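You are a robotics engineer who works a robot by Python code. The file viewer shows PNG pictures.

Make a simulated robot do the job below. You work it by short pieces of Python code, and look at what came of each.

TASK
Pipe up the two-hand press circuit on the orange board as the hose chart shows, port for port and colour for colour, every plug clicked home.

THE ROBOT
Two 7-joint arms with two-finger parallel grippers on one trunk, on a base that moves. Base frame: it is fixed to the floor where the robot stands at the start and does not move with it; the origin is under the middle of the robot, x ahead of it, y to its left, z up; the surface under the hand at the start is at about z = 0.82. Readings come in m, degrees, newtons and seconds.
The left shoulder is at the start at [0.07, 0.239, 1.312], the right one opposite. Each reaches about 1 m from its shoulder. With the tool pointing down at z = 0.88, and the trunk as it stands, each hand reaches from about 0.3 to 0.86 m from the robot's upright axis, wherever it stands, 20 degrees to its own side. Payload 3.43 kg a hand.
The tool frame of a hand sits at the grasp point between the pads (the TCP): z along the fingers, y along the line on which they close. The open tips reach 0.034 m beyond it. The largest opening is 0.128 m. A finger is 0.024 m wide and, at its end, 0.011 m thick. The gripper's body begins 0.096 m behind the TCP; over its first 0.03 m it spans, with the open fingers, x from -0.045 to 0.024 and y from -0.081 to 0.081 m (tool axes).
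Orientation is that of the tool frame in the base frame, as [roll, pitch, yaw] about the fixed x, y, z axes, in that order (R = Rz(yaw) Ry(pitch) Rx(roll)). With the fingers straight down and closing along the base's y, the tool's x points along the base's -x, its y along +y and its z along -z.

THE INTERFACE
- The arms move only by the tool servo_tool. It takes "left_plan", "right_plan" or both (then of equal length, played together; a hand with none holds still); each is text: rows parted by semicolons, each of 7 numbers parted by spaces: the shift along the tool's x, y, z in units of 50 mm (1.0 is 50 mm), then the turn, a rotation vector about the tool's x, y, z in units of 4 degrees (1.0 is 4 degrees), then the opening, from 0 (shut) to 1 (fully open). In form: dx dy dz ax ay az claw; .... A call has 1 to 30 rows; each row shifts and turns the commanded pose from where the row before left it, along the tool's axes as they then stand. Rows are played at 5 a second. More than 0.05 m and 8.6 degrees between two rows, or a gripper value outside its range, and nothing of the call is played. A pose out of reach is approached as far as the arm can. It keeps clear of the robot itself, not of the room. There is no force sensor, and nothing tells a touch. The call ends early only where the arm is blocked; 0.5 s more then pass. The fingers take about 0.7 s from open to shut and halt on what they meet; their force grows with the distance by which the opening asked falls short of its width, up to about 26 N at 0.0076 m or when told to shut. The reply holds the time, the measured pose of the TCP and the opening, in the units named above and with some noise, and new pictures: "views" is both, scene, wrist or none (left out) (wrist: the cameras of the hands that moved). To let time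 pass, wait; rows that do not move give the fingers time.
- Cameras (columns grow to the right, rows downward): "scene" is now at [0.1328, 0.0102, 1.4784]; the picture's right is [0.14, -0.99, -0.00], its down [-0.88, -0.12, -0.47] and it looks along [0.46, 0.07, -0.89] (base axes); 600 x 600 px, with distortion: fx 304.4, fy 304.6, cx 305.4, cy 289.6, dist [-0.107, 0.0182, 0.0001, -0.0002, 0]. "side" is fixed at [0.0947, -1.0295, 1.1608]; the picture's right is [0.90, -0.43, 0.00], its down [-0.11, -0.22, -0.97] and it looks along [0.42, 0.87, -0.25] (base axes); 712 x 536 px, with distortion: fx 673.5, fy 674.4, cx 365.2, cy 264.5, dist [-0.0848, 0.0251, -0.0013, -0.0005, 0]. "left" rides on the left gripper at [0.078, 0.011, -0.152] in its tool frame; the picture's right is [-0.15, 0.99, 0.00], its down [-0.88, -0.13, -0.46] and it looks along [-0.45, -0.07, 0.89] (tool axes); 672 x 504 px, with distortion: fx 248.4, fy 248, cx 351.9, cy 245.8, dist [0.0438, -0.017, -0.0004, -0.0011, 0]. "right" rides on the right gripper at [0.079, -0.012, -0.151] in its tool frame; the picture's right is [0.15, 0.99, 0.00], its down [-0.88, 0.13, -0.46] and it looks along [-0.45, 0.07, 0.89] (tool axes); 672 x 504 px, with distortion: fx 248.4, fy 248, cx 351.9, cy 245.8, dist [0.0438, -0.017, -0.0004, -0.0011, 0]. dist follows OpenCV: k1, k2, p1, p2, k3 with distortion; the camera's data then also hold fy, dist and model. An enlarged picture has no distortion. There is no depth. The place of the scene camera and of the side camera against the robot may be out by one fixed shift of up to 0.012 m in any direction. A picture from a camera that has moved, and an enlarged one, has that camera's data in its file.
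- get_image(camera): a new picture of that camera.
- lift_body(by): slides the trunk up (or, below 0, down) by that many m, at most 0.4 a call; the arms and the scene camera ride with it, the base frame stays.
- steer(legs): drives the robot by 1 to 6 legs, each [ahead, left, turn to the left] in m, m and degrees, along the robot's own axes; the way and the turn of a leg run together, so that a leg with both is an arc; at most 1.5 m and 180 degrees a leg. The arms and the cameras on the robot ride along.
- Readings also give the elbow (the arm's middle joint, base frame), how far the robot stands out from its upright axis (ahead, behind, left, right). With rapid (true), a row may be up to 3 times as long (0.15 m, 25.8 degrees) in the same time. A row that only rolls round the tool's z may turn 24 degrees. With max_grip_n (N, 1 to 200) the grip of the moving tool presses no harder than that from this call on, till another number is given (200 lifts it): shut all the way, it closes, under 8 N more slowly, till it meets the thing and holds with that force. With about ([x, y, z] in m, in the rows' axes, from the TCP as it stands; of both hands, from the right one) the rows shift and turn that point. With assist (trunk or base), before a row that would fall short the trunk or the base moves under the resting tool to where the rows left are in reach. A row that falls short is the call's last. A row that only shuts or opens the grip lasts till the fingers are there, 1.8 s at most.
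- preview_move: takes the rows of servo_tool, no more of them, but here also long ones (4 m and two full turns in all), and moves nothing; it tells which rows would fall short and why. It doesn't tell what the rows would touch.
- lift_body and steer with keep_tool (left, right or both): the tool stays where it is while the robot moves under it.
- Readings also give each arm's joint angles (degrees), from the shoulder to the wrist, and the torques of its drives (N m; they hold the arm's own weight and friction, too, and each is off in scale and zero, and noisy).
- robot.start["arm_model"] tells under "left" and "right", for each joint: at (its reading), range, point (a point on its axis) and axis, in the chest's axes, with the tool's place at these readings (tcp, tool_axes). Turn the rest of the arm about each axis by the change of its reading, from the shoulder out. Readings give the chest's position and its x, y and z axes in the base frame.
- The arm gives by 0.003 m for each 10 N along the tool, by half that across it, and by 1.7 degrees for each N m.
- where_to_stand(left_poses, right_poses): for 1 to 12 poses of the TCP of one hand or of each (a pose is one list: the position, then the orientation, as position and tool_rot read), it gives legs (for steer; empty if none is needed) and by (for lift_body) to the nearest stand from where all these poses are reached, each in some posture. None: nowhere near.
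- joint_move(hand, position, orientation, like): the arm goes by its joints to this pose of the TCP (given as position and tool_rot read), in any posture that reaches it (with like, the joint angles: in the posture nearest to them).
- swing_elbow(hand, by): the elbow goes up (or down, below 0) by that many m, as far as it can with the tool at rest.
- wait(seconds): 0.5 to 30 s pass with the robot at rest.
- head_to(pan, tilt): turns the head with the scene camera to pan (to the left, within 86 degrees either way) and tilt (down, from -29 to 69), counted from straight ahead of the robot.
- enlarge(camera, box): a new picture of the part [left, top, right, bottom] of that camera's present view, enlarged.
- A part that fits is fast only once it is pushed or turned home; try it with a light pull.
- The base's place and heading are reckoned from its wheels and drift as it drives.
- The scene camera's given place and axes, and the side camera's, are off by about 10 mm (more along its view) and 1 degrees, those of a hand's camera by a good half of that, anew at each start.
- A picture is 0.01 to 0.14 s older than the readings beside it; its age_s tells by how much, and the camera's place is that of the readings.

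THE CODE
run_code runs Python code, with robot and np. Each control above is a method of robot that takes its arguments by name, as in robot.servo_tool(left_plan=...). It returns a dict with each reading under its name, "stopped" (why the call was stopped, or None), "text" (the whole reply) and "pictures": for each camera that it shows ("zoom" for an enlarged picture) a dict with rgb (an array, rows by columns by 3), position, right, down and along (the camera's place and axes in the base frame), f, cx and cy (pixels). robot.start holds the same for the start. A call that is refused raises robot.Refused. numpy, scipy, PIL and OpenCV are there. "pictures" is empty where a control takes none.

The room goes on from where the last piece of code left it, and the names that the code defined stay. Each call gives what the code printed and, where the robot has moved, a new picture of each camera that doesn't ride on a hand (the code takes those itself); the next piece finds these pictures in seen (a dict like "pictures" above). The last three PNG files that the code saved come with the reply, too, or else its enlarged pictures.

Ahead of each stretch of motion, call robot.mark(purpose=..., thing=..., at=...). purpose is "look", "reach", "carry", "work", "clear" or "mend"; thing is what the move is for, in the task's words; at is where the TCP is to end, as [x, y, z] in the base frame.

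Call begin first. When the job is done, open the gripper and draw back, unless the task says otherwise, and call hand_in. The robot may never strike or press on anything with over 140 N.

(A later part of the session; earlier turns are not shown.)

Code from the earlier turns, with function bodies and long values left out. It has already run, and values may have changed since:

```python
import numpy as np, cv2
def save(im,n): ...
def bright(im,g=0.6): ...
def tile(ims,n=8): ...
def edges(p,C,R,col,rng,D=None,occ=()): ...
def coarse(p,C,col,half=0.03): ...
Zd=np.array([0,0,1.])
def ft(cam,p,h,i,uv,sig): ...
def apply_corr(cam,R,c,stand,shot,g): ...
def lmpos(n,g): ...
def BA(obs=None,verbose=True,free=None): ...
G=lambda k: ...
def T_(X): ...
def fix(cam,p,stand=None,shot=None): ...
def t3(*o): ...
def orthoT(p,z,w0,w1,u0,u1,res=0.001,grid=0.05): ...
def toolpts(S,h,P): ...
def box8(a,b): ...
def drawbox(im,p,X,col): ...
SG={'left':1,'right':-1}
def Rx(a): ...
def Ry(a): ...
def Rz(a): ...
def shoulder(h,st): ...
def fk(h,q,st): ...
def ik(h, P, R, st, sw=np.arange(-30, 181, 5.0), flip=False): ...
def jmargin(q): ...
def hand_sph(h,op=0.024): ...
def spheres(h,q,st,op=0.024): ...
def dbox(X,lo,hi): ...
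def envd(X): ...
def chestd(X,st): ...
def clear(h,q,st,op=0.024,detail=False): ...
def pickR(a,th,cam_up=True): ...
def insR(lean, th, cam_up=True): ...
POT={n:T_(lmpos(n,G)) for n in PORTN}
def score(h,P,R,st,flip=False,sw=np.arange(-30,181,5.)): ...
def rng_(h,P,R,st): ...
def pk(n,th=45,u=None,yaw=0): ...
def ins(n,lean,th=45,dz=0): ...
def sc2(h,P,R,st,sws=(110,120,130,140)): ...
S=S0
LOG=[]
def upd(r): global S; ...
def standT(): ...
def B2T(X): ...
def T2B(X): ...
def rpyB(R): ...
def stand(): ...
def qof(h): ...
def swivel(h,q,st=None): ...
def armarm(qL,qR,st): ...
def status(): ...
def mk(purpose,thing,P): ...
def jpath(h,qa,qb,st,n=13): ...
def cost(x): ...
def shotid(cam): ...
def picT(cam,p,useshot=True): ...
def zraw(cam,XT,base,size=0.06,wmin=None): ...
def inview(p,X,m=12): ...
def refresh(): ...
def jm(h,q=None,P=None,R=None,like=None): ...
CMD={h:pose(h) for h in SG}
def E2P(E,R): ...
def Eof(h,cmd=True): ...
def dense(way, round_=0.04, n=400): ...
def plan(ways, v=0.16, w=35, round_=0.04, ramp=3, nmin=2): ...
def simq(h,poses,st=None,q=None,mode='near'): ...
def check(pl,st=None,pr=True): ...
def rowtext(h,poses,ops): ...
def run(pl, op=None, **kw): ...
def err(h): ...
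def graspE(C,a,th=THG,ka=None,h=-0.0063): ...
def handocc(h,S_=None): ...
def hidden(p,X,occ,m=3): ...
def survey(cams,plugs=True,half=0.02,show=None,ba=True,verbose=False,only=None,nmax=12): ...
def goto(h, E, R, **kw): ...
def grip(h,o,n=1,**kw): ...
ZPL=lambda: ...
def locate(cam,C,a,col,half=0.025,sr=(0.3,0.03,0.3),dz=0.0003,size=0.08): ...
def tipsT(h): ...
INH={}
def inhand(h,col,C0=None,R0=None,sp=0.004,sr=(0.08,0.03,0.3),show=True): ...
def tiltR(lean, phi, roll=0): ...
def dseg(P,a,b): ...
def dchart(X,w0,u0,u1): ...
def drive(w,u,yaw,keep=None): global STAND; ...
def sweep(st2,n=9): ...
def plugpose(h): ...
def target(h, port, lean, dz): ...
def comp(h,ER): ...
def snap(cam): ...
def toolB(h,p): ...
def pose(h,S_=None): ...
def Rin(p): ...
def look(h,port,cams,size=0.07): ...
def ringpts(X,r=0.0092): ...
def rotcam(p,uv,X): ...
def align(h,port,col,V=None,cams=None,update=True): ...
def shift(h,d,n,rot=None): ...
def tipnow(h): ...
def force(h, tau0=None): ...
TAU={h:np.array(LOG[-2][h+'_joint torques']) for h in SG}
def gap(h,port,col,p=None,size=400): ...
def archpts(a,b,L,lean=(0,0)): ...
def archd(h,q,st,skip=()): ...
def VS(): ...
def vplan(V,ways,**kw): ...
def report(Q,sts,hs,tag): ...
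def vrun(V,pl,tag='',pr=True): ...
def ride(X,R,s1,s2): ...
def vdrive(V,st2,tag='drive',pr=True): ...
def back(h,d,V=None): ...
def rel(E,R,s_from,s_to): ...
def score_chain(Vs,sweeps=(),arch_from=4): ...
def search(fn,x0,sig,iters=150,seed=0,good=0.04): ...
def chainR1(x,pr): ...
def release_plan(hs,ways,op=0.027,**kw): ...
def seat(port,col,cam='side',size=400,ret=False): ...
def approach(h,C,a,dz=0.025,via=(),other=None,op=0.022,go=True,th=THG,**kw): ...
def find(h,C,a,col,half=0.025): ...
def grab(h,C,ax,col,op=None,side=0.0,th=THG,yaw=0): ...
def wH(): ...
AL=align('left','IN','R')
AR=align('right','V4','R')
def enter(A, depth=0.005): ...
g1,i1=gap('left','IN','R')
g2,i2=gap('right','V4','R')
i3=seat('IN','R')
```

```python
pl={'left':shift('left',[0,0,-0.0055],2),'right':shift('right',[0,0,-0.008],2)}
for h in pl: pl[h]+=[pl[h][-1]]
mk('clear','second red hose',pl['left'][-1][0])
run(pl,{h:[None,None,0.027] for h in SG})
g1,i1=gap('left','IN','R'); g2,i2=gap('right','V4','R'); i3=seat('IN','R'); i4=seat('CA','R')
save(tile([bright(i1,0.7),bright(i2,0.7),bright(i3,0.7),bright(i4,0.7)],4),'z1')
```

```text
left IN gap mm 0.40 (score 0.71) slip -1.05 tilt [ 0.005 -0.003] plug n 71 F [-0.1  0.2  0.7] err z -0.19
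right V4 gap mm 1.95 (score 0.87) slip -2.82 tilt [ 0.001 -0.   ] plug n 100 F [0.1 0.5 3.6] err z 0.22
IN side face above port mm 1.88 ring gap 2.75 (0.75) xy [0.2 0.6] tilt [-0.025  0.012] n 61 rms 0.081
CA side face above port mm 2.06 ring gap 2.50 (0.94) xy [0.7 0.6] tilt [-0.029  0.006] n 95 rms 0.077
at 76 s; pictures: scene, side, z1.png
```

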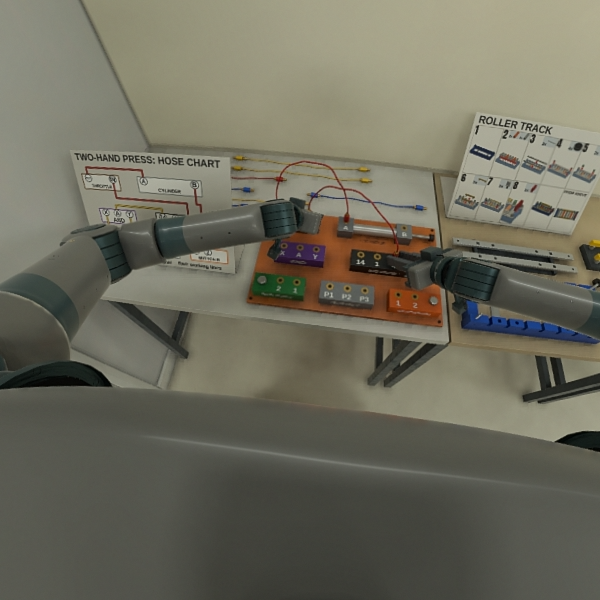

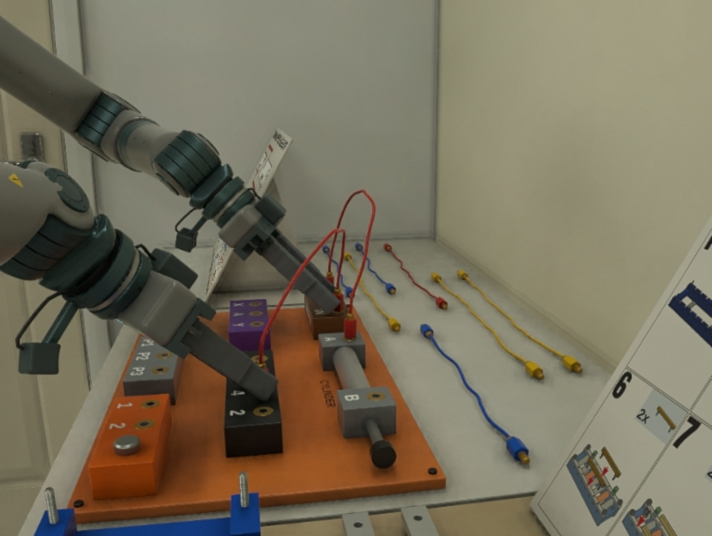

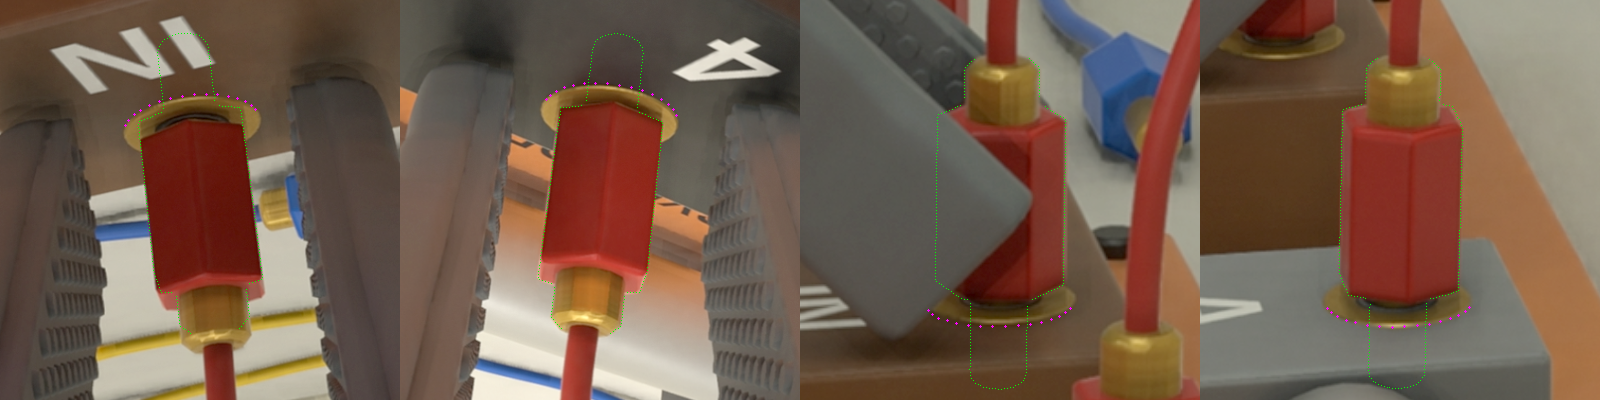

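```python
mk('work','second red hose plugs, light pull from rest',CMD['left'][0]+[0,0,0.003])
pl={h:[CMD[h]]+shift(h,[0,0,0.008],4) for h in SG}
run(pl,{h:0.0 for h in SG},max_grip_n=14)
print(S['left_opening'],S['right_opening'])
g1,i1=gap('left','IN','R'); g2,i2=gap('right','V4','R'); i3=seat('IN','R')
save(tile([bright(i1,0.7),bright(i2,0.7),bright(i3,0.7)],4),'z1')
```

```text
0.0149 0.0149
left IN gap mm 12.10 (score 0.57) slip -2.79 tilt [0.005 0.009] plug n 78 F [-2.3  2.5  0.2] err z 1.2
right V4 gap mm 4.65 (score 0.82) slip -2.72 tilt [-0.009 -0.004] plug n 99 F [-2.2  0.1 -8.1] err z -4.55
IN side face above port mm 2.24 ring gap 4.25 (0.30) xy [ 1.  -0.1] tilt [-0.044  0.006] n 27 rms 0.093
at 78 s; pictures: scene, side, z1.png
```

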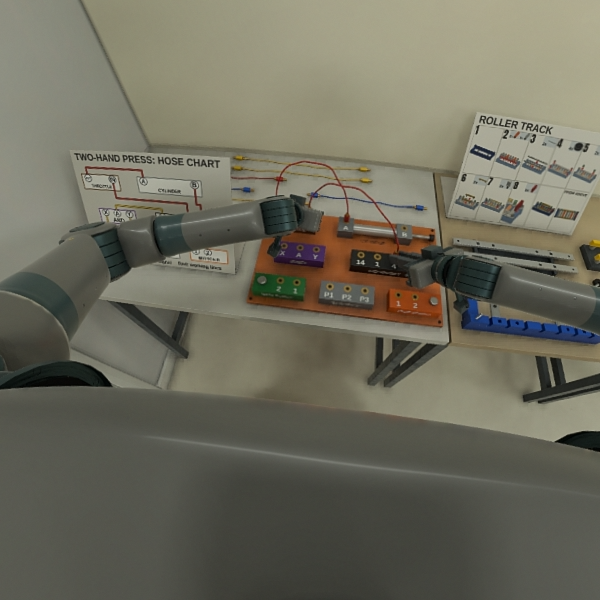

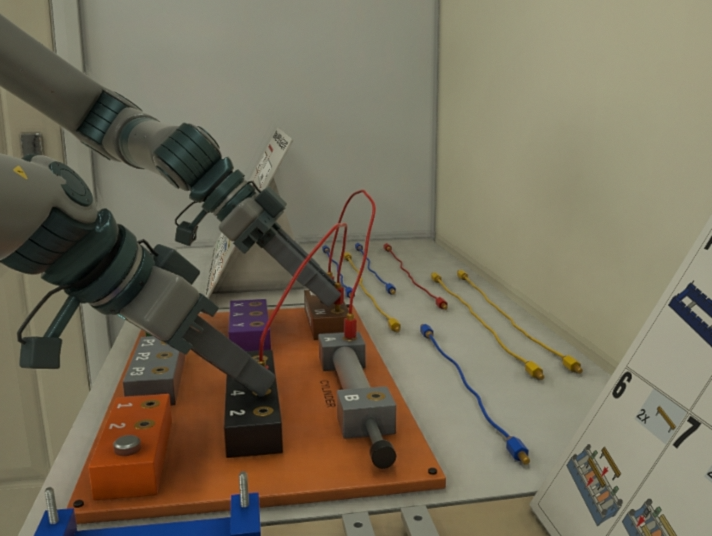

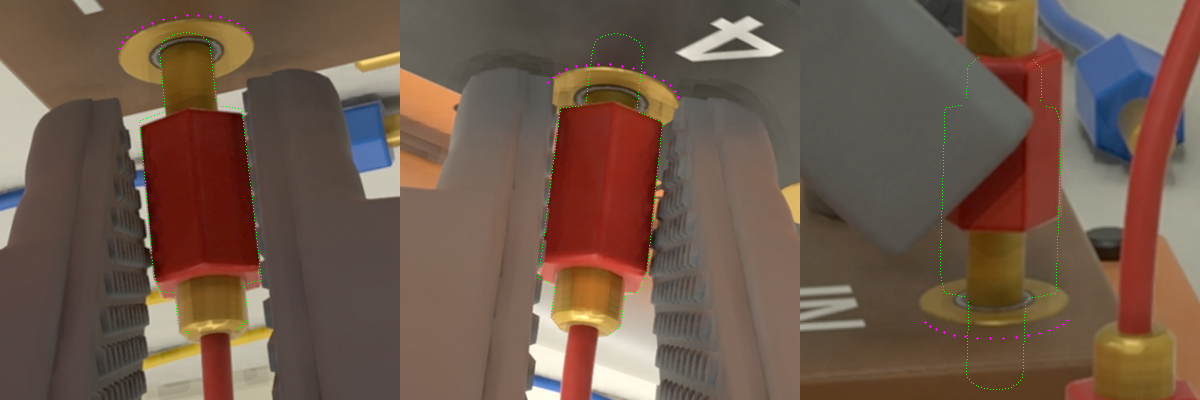

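```python
for i in range(len(LOG)-10,len(LOG)):
    L=LOG[i]; print(i,L['clock'],'chest z',L['chest position'][2])
    for h in SG: print('    ',h,np.array(L[h+'_joint torques']),'P',B2T(L[h+'_position']).round(4),'rot',L[h+'_tool_rot'],'op',L[h+'_opening'])
ims=[]
for h,port in(('left','IN'),('right','V4')):
    p=picT(h,zraw(h,[POT[port]+[0,0,0.004]],snap(h),0.02,wmin=50)); ims.append(bright(p['rgb'],0.7))
save(tile(ims,2),'z1')
p=picT('right',zraw('right',[POT['V2']],snap('right'),0.02,wmin=50)); q=picT('scene',zraw('scene',[POT['P2']],snap('scene'),0.02,wmin=30))
save(tile([bright(p['rgb'],0.6),bright(q['rgb'],0.6)],2),'z2')
```

```text
26 64.0 chest z 1.3557
     left [31.57 -0.52  9.98 -0.52  0.55 -0.24  0.08] P [ 0.3596 -0.0565  1.0147] rot [-179.7, -15.3, 67.8] op 0.0146
     right [12.36  2.95 11.78  2.16  0.23  0.5  -0.03] P [ 0.2676 -0.3501  1.0163] rot [179.9, 32.4, -147.5] op 0.0146
27 68.3 chest z 1.3561
     left [25.09  4.12 10.42  5.5   0.02  0.43  0.09] P [ 0.4629 -0.0747  0.9206] rot [-179.9, 44.6, 152.7] op 0.0146
     right [13.36  6.39 11.9   3.41  0.1   0.4  -0.04] P [ 0.3555 -0.3418  0.9196] rot [180.0, 45.4, -163.4] op 0.0146
28 70.1 chest z 1.3584
     left [23.88  3.66  7.4   4.42  0.42  0.04  0.21] P [ 0.4616 -0.0764  0.9059] rot [-179.4, 45.5, 153.1] op 0.0146
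     right [12.25  5.02  9.27  3.6   0.64  0.21 -0.13] P [ 0.3558 -0.3386  0.9072] rot [-180.0, 45.6, -163.3] op 0.0146
29 70.9 chest z 1.3572
     left [19.15  5.52  2.6   1.92  1.27 -0.27  0.21] P [ 0.4605 -0.0759  0.9044] rot [-179.3, 46.1, 153.2] op 0.0146
     right [ 9.54  5.39  4.89  1.48  1.55 -0.15  0.04] P [ 0.3556 -0.3395  0.9025] rot [-179.8, 46.1, -163.2] op 0.0146
30 71.6 chest z 1.3568
     left [19.75  3.57  4.25  1.94  0.98 -0.1   0.21] P [ 0.4618 -0.0772  0.8989] rot [-179.3, 45.8, 153.3] op 0.0146
     right [ 9.13  5.11  7.34  1.94  0.95 -0.07  0.11] P [ 0.356  -0.3392  0.899 ] rot [-179.9, 45.9, -163.2] op 0.0146
31 72.2 chest z 1.3576
     left [17.02  2.76  3.71  1.87  1.35  0.2   0.18] P [ 0.4616 -0.0773  0.8987] rot [-179.5, 46.0, 153.1] op 0.0146
     right [ 7.49  4.78  5.7   2.06  1.52 -0.02 -0.06] P [ 0.3558 -0.3391  0.8988] rot [-179.8, 46.1, -163.1] op 0.0146
32 73.0 chest z 1.3568
     left [13.22  4.18 -0.63 -0.85  2.48 -0.24  0.12] P [ 0.4615 -0.0768  0.8968] rot [-179.4, 46.8, 153.2] op 0.0148
     right [ 5.72  5.86  0.32  0.38  2.49 -0.96 -0.07] P [ 0.355  -0.3397  0.897 ] rot [-179.8, 46.9, -163.1] op 0.0147
33 74.1 chest z 1.356
     left [31.26  3.03 13.63  7.81 -1.21  0.93  0.05] P [ 0.4634 -0.0769  0.8992] rot [-179.4, 44.5, 153.1] op 0.0145
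     right [14.64  6.8  14.56  4.6  -0.55  0.76 -0.05] P [ 0.3573 -0.3389  0.8963] rot [179.7, 45.1, -163.5] op 0.0146
34 75.7 chest z 1.3573
     left [24.71  3.79  9.01  5.67 -0.05  0.4   0.15] P [ 0.4621 -0.0772  0.8981] rot [-179.7, 45.3, 153.0] op 0.0265
     right [12.05  6.28  9.97  2.48  0.5  -0.14 -0.09] P [ 0.3565 -0.3377  0.8957] rot [180.0, 45.6, -163.3] op 0.0268
35 78.1 chest z 1.3557
     left [27.05  0.66 10.25  5.97 -0.28  1.07  0.22] P [ 0.4622 -0.0778  0.9062] rot [-179.7, 45.3, 153.1] op 0.0149
     right [16.15  5.4  18.15  4.68 -1.    1.05 -0.09] P [ 0.3558 -0.3388  0.8994] rot [179.9, 45.1, -163.1] op 0.0149
at 78 s; pictures: z1.png, z2.png
```

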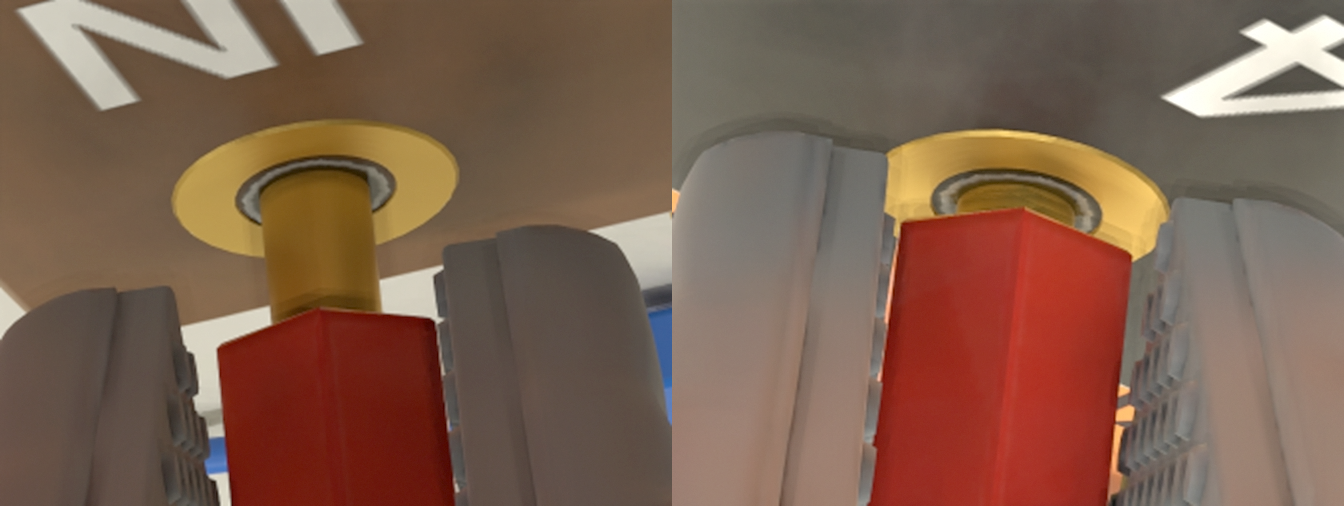

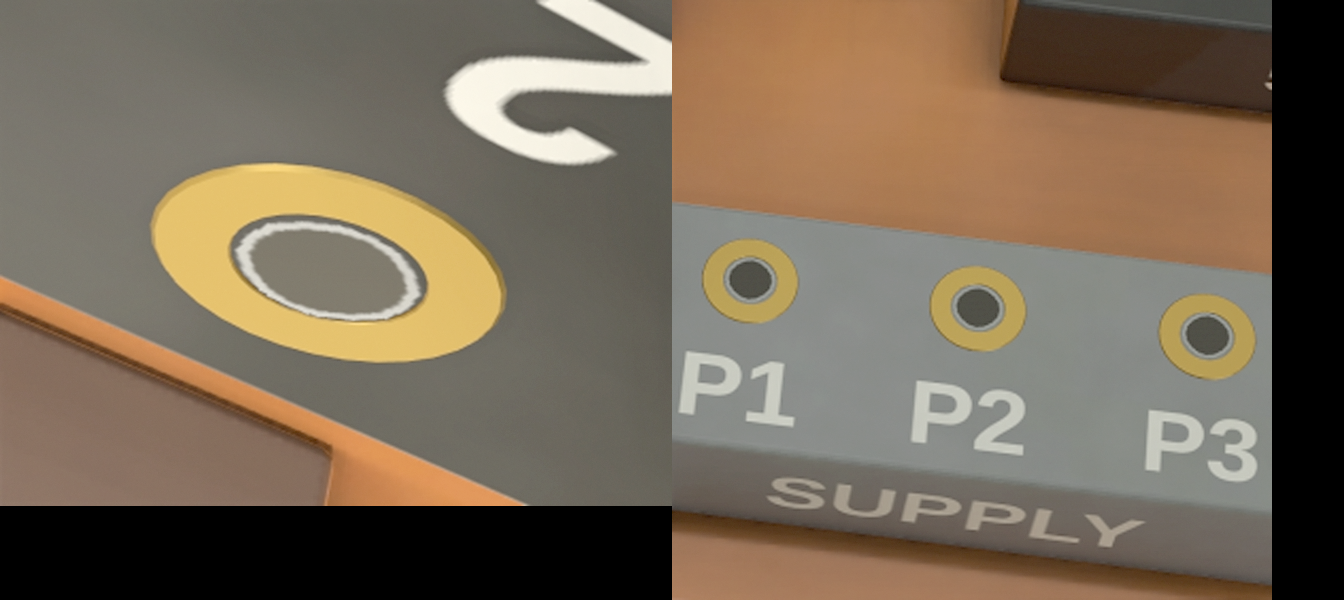

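```python
mk('mend','second red hose plug, throttle IN',CMD['left'][0]+[0,0,0.007])
run({'left':shift('left',[0,0,0.008],3),'right':shift('right',[0,0,-0.0055],3)},max_grip_n=200)
g2,i2=gap('right','V4','R')
def reslip(h,s): c,r=INH[h]; INH[h]=(c+r[:,2]*s,r)
reslip('left',-0.003); reslip('right',-0.0027)
INH['left'],i1=inhand('left','R',sp=0.001,sr=(0.03,0.01,0.3))
AL=align('left','IN','R')
save(tile([bright(i2,0.7)]+AL['ims'],4),'z1'); print(S['right_joint torques'])
```

```text
right V4 gap mm 4.65 (score 0.75) slip -2.7 tilt [ 0.003 -0.014] plug n 99 F [-3.  -1.   5.3] err z 1.13
left in hand [-5.2  -0.22 35.81] axis [0.7162 0.0141 0.6978] pitch 45.7 tip [12.04  0.12 52.6 ] n 124 rms 0.087
left IN tip-port mm [-1.26 -1.16  4.06] axis [-0.038  0.019 -0.999] shift [-1.7 -0.5  1.7] {'left': 127, 'side': 62} left(-1.7,1.4) right no ring side(0.0,0.3)
[11.58, 6.45, 10.63, 1.63, 0.19, 0.04, 0.09]
at 79 s; pictures: scene, side, z1.png
```

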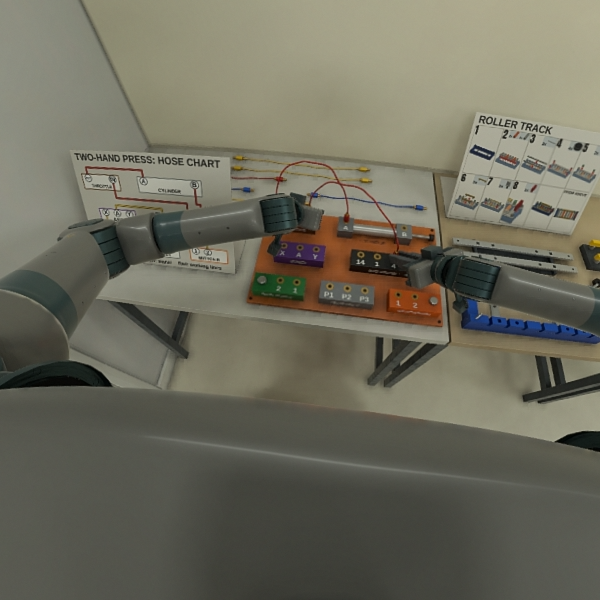

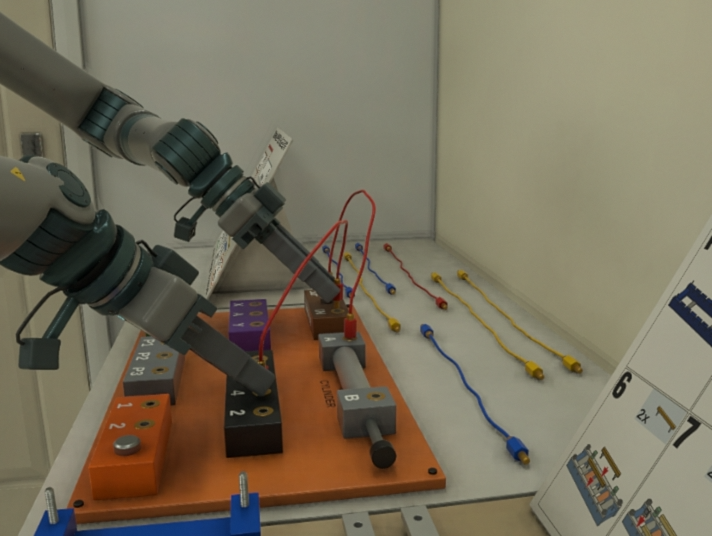

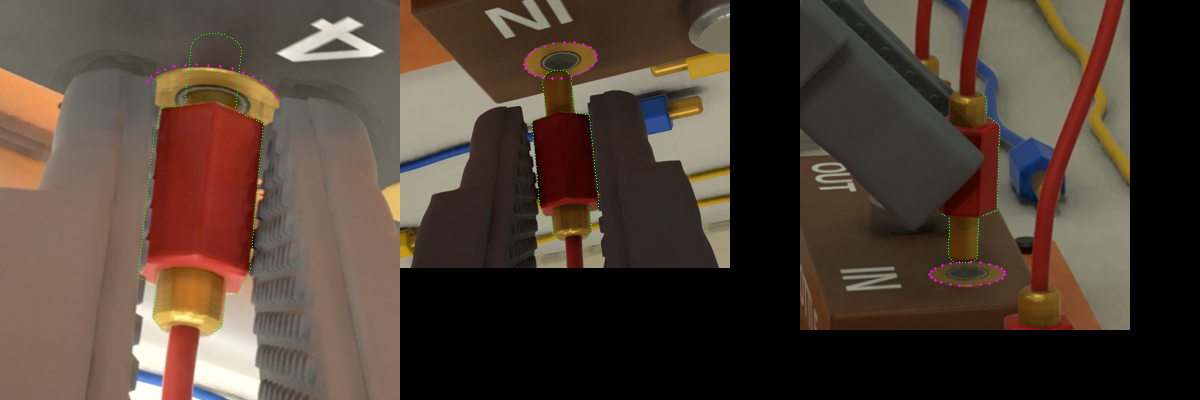

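```python
mk('mend','second red hose plug, valve port 4',CMD['right'][0])
grip('right',0.022)
def freegap(h,port,col):
    im=seat(port,col,cam=h); return im
p=picT('right',zraw('right',[POT['V4']+[0,0,0.014]],snap('right'),0.05),False)
g2,i2=gap('right','V4','R',p=p)
save(tile([bright(i2,0.7),bright(p['rgb'],0.7)],2),'z1')
```

```text
right V4 gap mm 4.65 (score 0.84) slip -2.7 tilt [-0.004  0.002] plug n 100 F [-1.7 -1.8  3. ] err z -1.56
at 80 s; pictures: scene, side, z1.png
```

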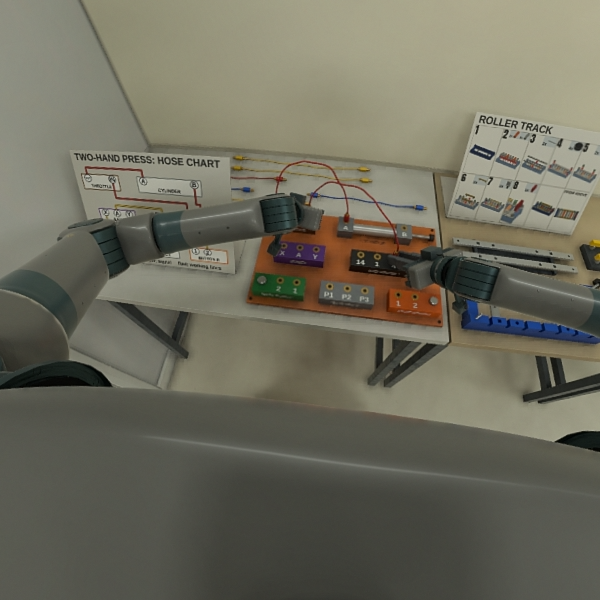

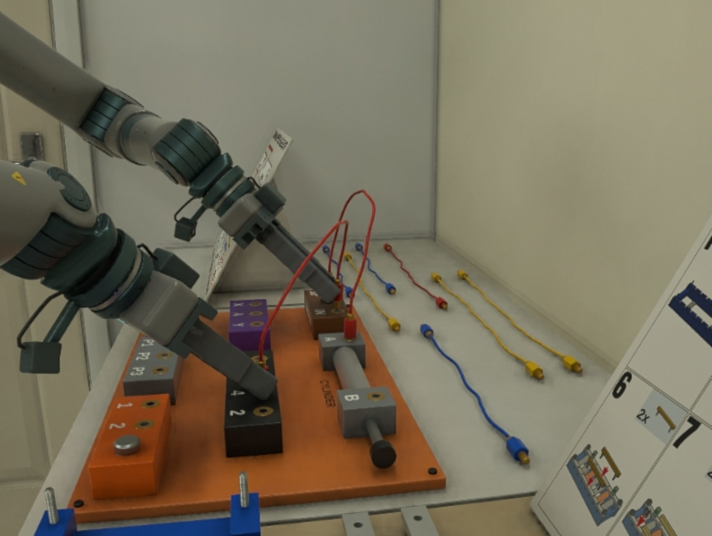

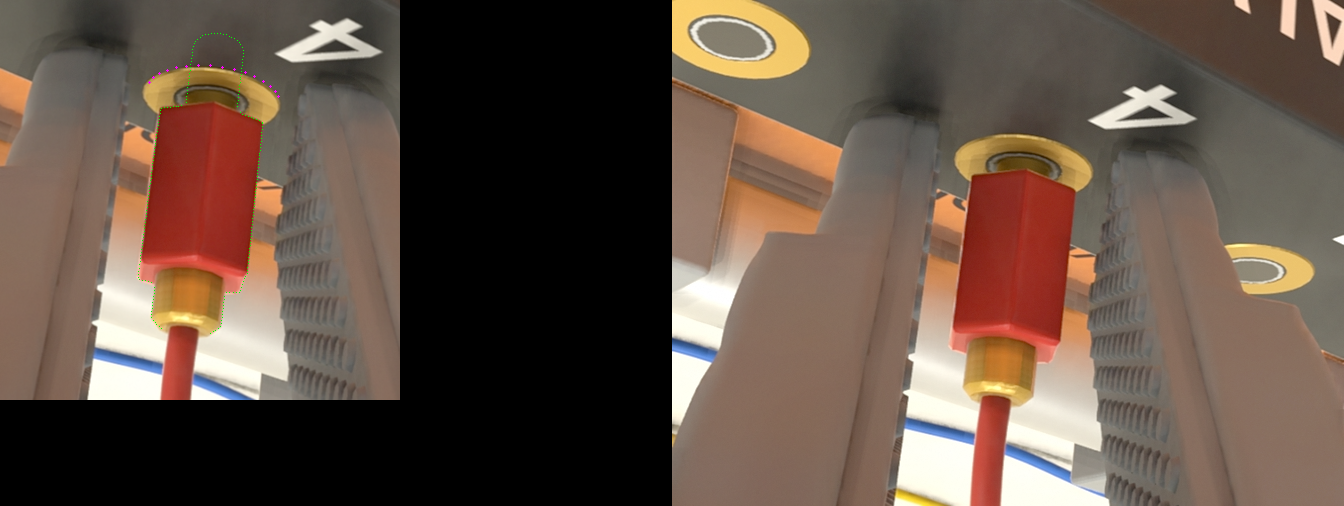

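```python
TAU['left']=np.array(S['left_joint torques'])
d=-AL['d']; old=CMD['left']; p1=shift('left',[d[0],d[1],d[2]+0.002],2,rot=np.cross(AL['ax'],-Zd)*0.6); CMD['left']=p1[-1]; p1+=shift('left',[0,0,-0.008],3); CMD['left']=old
p2=shift('right',[0,0,0.003],2); p2+=[p2[-1]]*3
run({'left':p1,'right':p2},{'right':[None,None,None,0.0,0.0]})
reslip('right',0.003); INH['right'],i2=inhand('right','R',sp=0.001,sr=(0.03,0.01,0.3))
g1,i1=gap('left','IN','R'); g2,i2=gap('right','V4','R')
for k in range(4):
    run({'left':shift('left',[0,0,-(0.006 if k==0 else 0.002)],2),'right':shift('right',[0,0,-0.002],2)})
    g1,i1=gap('left','IN','R'); g2,i2=gap('right','V4','R')
    if max(g1,g2)<0.0012: break
save(tile([bright(i1,0.7),bright(i2,0.7)],2),'z1')
```

```text
right in hand [-4.26  0.1  36.28] axis [ 0.7111 -0.0206  0.7028] pitch 45.3 tip [12.85 -0.4  53.19] n 103 rms 0.088
left IN gap mm 11.00 (score 0.53) slip -0.02 tilt [ 0.013 -0.004] plug n 96 F [-4.4  0.2  6.9] err z 1.83
right V4 gap mm 4.55 (score 0.71) slip 0.01 tilt [ 0.013 -0.027] plug n 83 F [ 0.6 -0.4  1.8] err z -2.51
left IN gap mm 6.65 (score 0.50) slip -0.06 tilt [ 0.017 -0.009] plug n 95 F [-8.1 -0.1 13. ] err z 3.25
right V4 gap mm 4.50 (score 0.76) slip -0.07 tilt [ 0.014 -0.014] plug n 87 F [ 0.9 -0.2  7.7] err z 1.96
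left IN gap mm 6.35 (score 0.51) slip -0.05 tilt [ 0.019 -0.01 ] plug n 95 F [-8.8  0.4 14.7] err z 4.64
right V4 gap mm 4.45 (score 0.78) slip -0.1 tilt [ 0.014 -0.011] plug n 87 F [1.8 0.1 7.8] err z 3.2
left IN gap mm 5.40 (score 0.55) slip -0.06 tilt [ 0.02  -0.011] plug n 94 F [-8.2  0.7 16.3] err z 5.8
right V4 gap mm 2.90 (score 0.76) slip -0.05 tilt [ 0.013 -0.006] plug n 90 F [ 0.  -1.2 10.8] err z 2.36
left IN gap mm 2.90 (score 0.58) slip -0.05 tilt [ 0.022 -0.012] plug n 93 F [-8.   0.8 15.6] err z 5.72
right V4 gap mm 0.95 (score 0.66) slip -0.1 tilt [ 0.011 -0.008] plug n 94 F [-1.4 -1.6 12.6] err z 2.73
at 84 s; pictures: scene, side, z1.png
```

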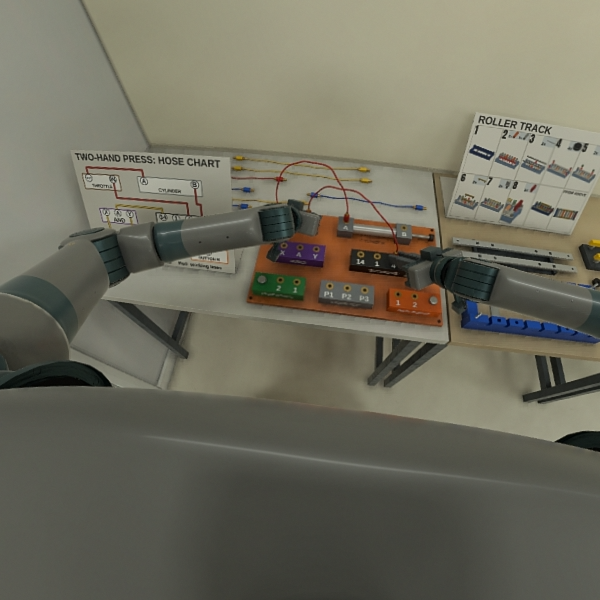

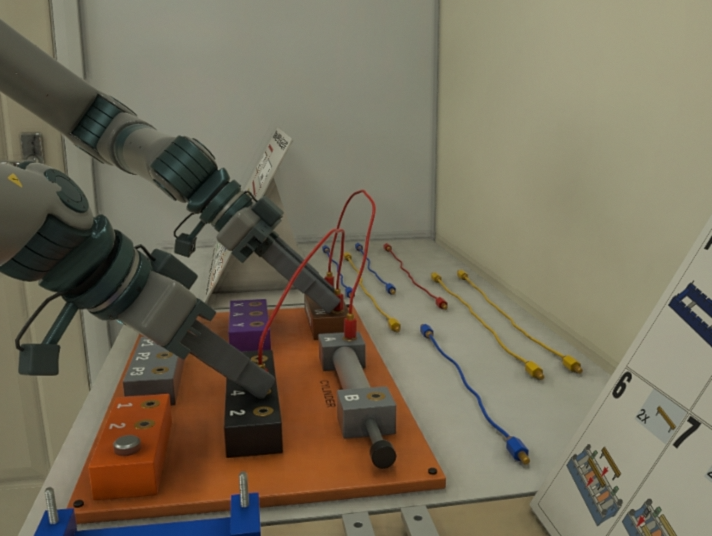

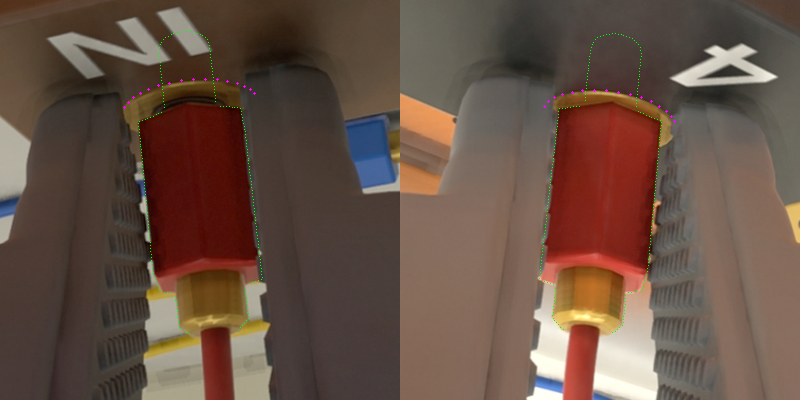

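```python
run({'left':shift('left',[0,0,-0.005],2),'right':shift('right',[0,0,-0.004],2)})
g1,i1=gap('left','IN','R'); g2,i2=gap('right','V4','R')
eL,eR=err('left')[0],err('right')[0]; print(eL,eR)
run({'left':shift('left',[0,0,0.007],3),'right':shift('right',[0,0,0.006],3)})
g1,i3=gap('left','IN','R'); g2,i4=gap('right','V4','R'); i5=seat('IN','R')
save(tile([bright(i,0.7) for i in(i1,i2,i3,i4,i5)],3),'z1')
```

```text
left IN gap mm 2.85 (score 0.55) slip -0.08 tilt [ 0.029 -0.007] plug n 94 F [-9.8  1.9 25. ] err z 10.55
right V4 gap mm 0.90 (score 0.66) slip -0.08 tilt [ 0.012 -0.009] plug n 94 F [-1.2 -3.7 17.8] err z 6.78
[-0.98 -0.93 10.55] [ 3.65 -3.44  6.78]
left IN gap mm 2.85 (score 0.62) slip -0.05 tilt [ 0.017 -0.013] plug n 94 F [-6.9 -0.4 13.7] err z 3.66
right V4 gap mm 0.95 (score 0.68) slip -0.09 tilt [ 0.009 -0.01 ] plug n 90 F [ 0.5 -0.1  8. ] err z 0.72
IN side face above port mm 1.84 ring gap 2.75 (0.78) xy [0.2 0.7] tilt [-0.015  0.013] n 60 rms 0.062
at 85 s; pictures: scene, side, z1.png
```

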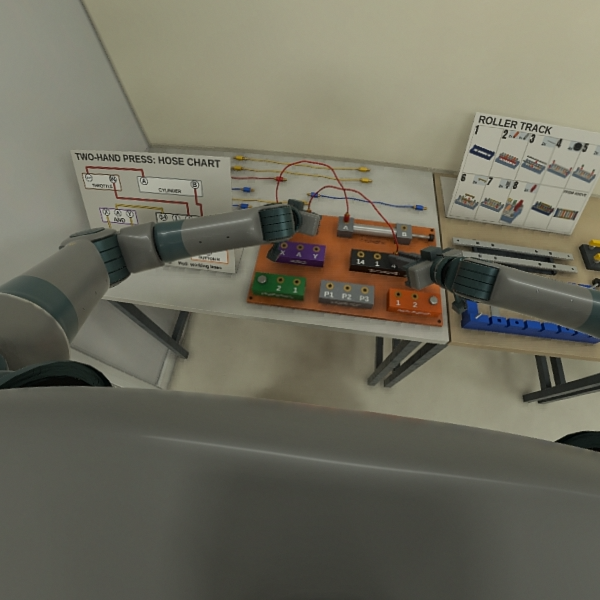

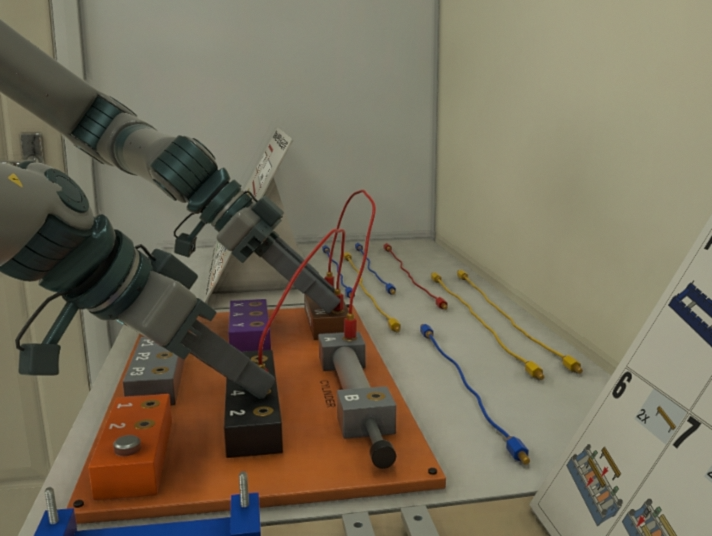

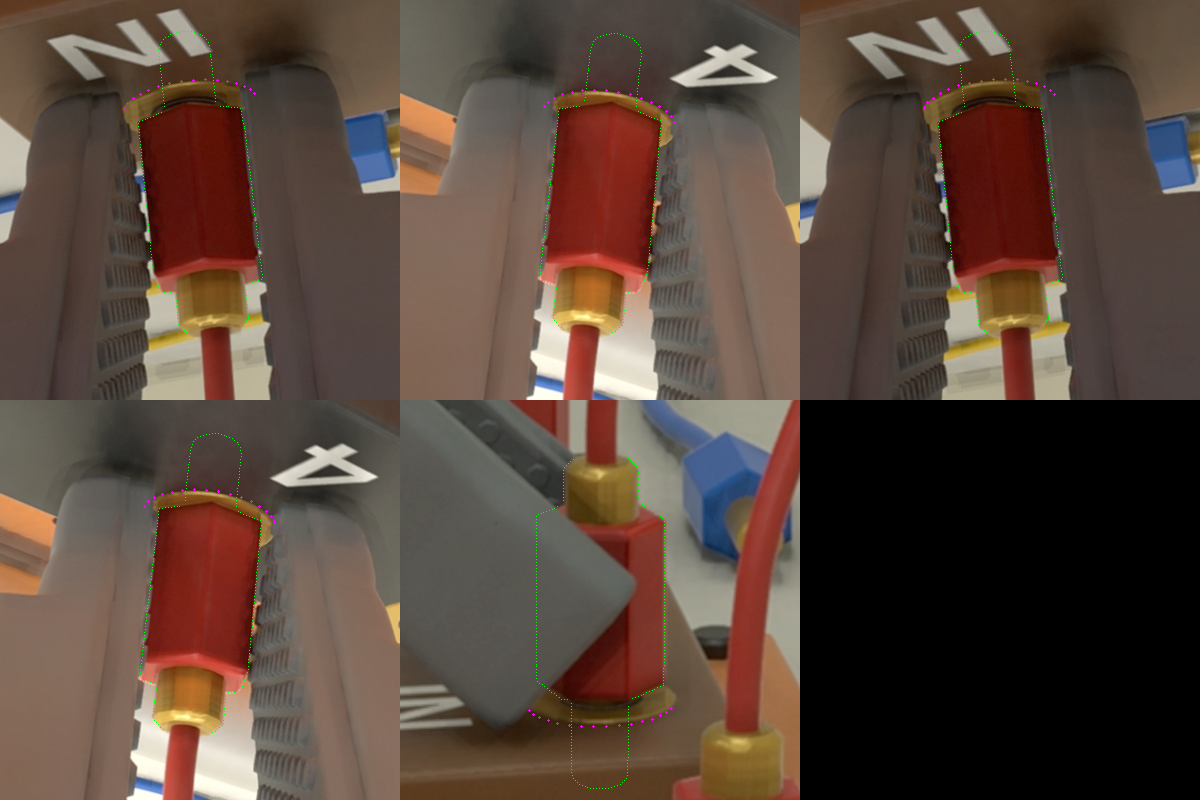

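```python
p1=shift('left',[0,0,0.0025],1); p1+=[p1[-1]]; CMD_=CMD['left']; CMD['left']=p1[-1]; p1+=shift('left',[0,0,0.0035],2); CMD['left']=CMD_
p2=shift('right',[0,0,0.001],1); p2+=[p2[-1]]*3
run({'left':p1,'right':p2},{'left':[None,0.021,0.021,0.021],'right':[None,0.024,0.024,0.024]})
reslip('left',0.003)
g1,i1=gap('left','IN','R'); g2,i2=gap('right','V4','R'); i5=seat('IN','R')
save(tile([bright(i,0.7) for i in(i1,i2,i5)],3),'z1')
```

```text
left IN gap mm 2.90 (score 0.72) slip -0.81 tilt [ 0.007 -0.013] plug n 91 F [ 1.  -0.6 -0.5] err z -0.24
right V4 gap mm 0.90 (score 0.83) slip -0.19 tilt [ 0.006 -0.013] plug n 97 F [-0.5 -1.4  5.7] err z -0.88
IN side face above port mm 1.88 ring gap 2.85 (0.80) xy [0.2 0.7] tilt [-0.021  0.019] n 62 rms 0.080
at 87 s; pictures: scene, side, z1.png
```

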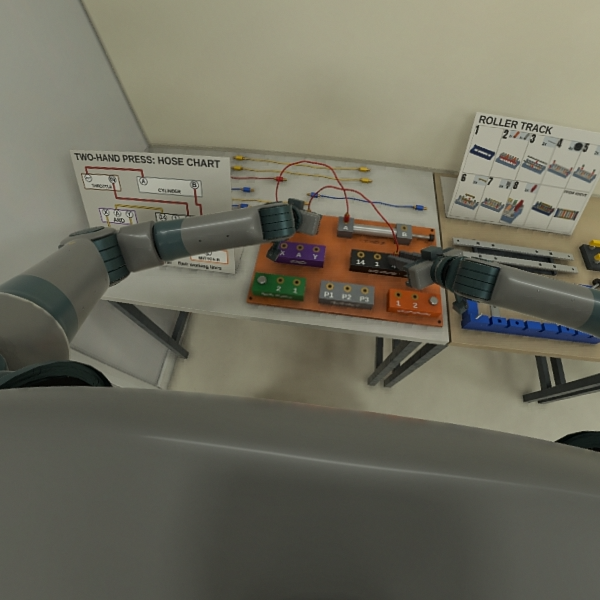

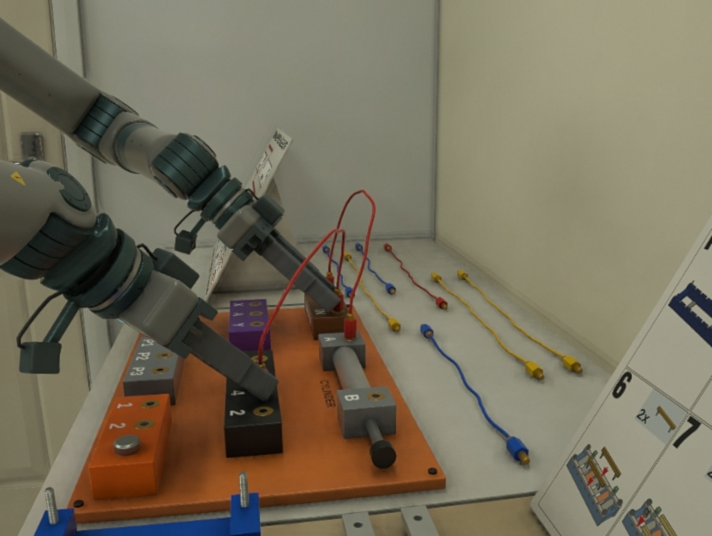

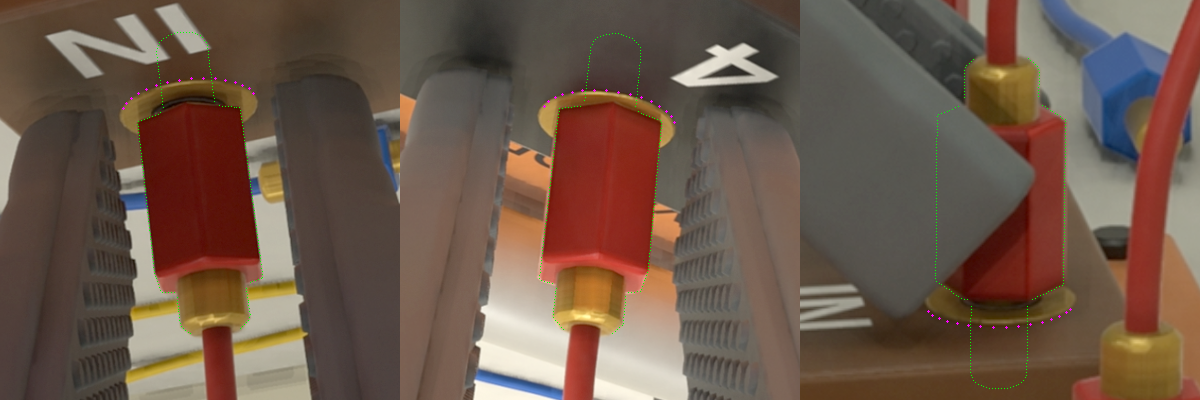

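```python
TAU['left']=np.array(S['left_joint torques'])
run({'left':[CMD['left']]+shift('left',[0,0,-0.009],4)},{'left':0.0})
g1,i1=gap('left','IN','R'); print(err('left'))
ims=[i1]
run({'left':shift('left',[0,0,0.0075],3)}); g1,i1=gap('left','IN','R'); print(S['clock'],S['left_joint torques'])
for k in range(5):
    run({'left':shift('left',[0,0,0.0012],1)*3}); g1,i1=gap('left','IN','R'); print(S['clock'],S['left_joint torques']); ims.append(i1)
    if g1>0.0016: break
save(tile([bright(i,0.7) for i in ims],3),'z1')
```

```text
left IN gap mm 1.10 (score 0.63) slip -0.58 tilt [ 0.026 -0.017] plug n 94 F [-13.5   4.   23.3] err z 6.09
(array([ 0.09, -0.54,  6.09]), array([-0.04, -0.85,  0.  ]))
left IN gap mm 1.10 (score 0.63) slip -0.59 tilt [ 0.01  -0.012] plug n 93 F [ 2.7 -1.3 -1.7] err z -1.06
89.9 [25.36, 6.16, 9.23, 6.8, 0.16, 0.05, 0.06]
left IN gap mm 1.15 (score 0.64) slip -0.57 tilt [ 0.005 -0.01 ] plug n 94 F [-1.4 -0.7 -3.2] err z -0.94
90.6 [29.66, 4.69, 11.75, 6.25, -0.63, 0.37, 0.08]
left IN gap mm 1.35 (score 0.65) slip -0.61 tilt [ 0.001 -0.012] plug n 92 F [  2.6  -1.9 -10.8] err z -2.09
91.3 [32.02, 4.0, 14.45, 8.51, -1.16, 0.56, 0.06]
left IN gap mm 2.95 (score 0.63) slip -0.6 tilt [ 0.002 -0.01 ] plug n 93 F [-0.7 -0.7 -8.7] err z -2.82
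92.0 [31.92, 4.89, 14.81, 7.66, -1.31, 0.82, 0.25]
at 92 s; pictures: scene, side, z1.png
```

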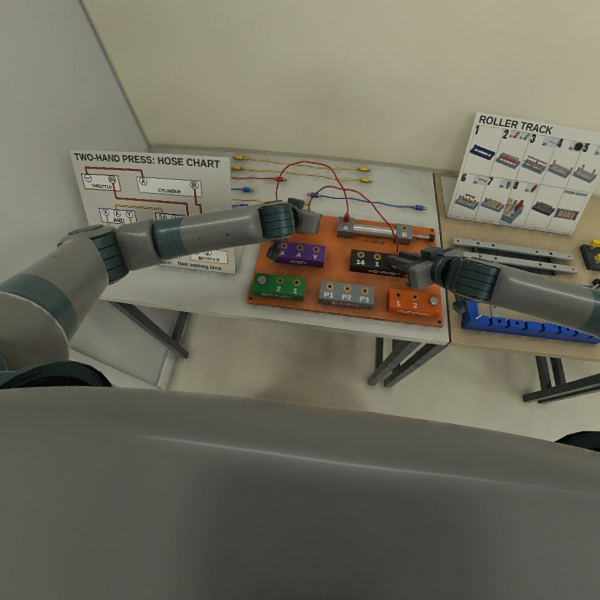

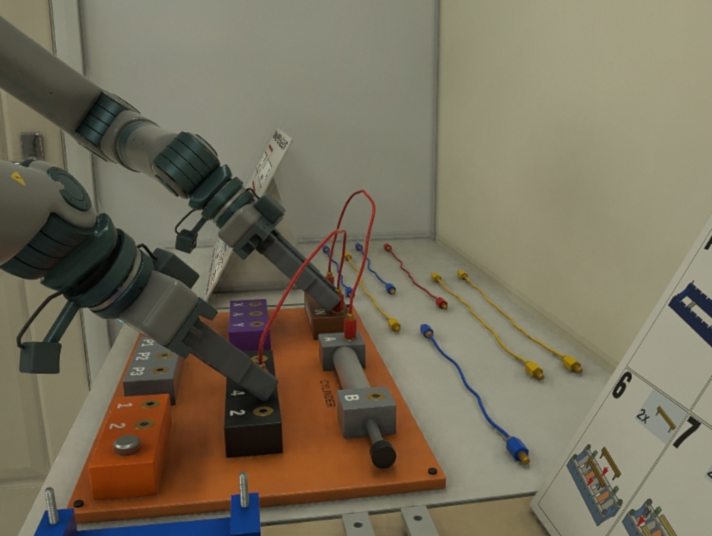

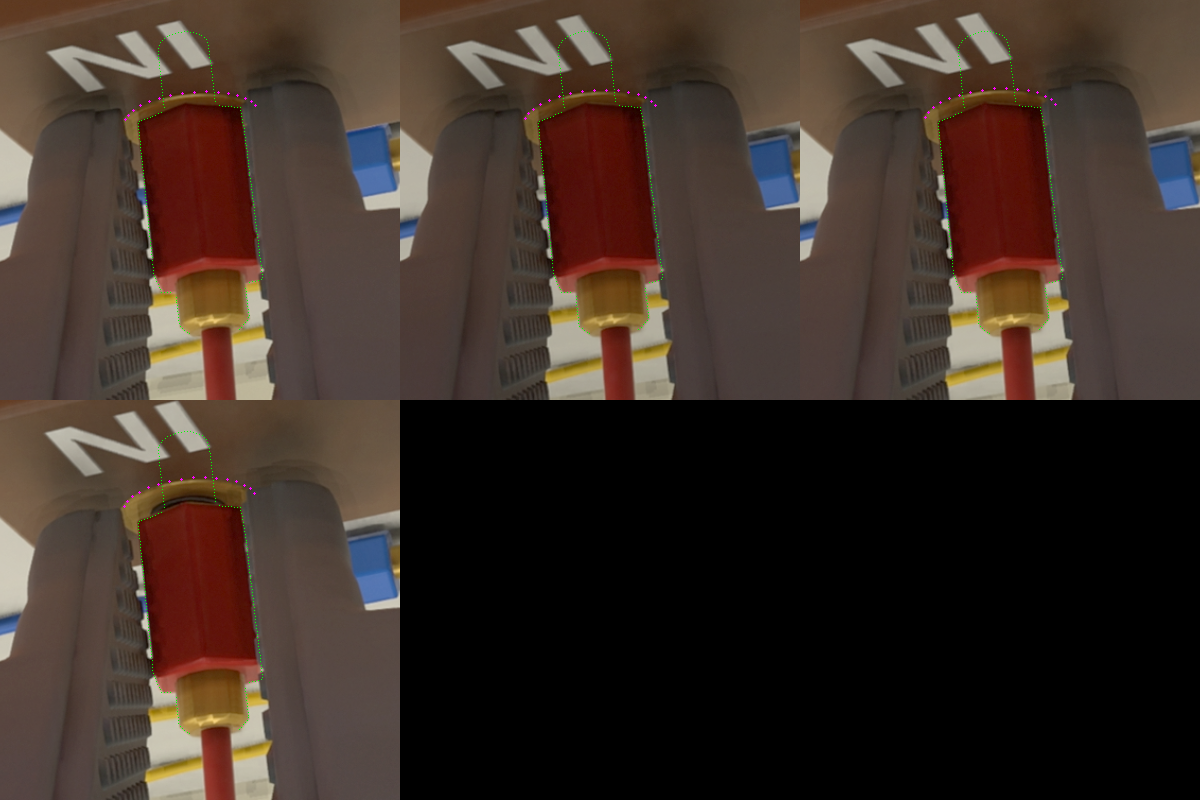

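```python
mk('mend','second red hose plug, throttle IN',CMD['left'][0]-[0,0,0.004])
run({'left':[CMD['left']]*2+shift('left',[0,0,-0.0075],4)},{'left':[0.020]+[0.0]*5})
reslip('left',0.0012)
g1,i1=gap('left','IN','R'); print(err('left'))
p1=shift('left',[0,0,0.004],2); p1+=[p1[-1]]
run({'left':p1},{'left':[None,None,0.026]})
g1,i2=gap('left','IN','R'); i3=seat('IN','R'); g2,i4=gap('right','V4','R')
save(tile([bright(i,0.7) for i in(i1,i2,i3,i4)],4),'z1')
```

```text
left IN gap mm 1.20 (score 0.64) slip 1.71 tilt [ 0.018 -0.033] plug n 90 F [-8.6  3.2 17.5] err z 7.69
(array([1.81, 0.09, 7.69]), array([ 0.15, -0.65, -0.18]))
left IN gap mm 1.15 (score 0.71) slip -1.33 tilt [ 0.006 -0.028] plug n 91 F [-1.1  0.6  1.3] err z -0.49
IN side face above port mm 0.35 ring gap 1.15 (0.85) xy [0.3 0.5] tilt [-0.025  0.019] n 60 rms 0.071
right V4 gap mm 0.90 (score 0.84) slip -0.19 tilt [ 0.006 -0.012] plug n 97 F [ 0.8 -0.7  4. ] err z -0.8
at 95 s; pictures: scene, side, z1.png
```

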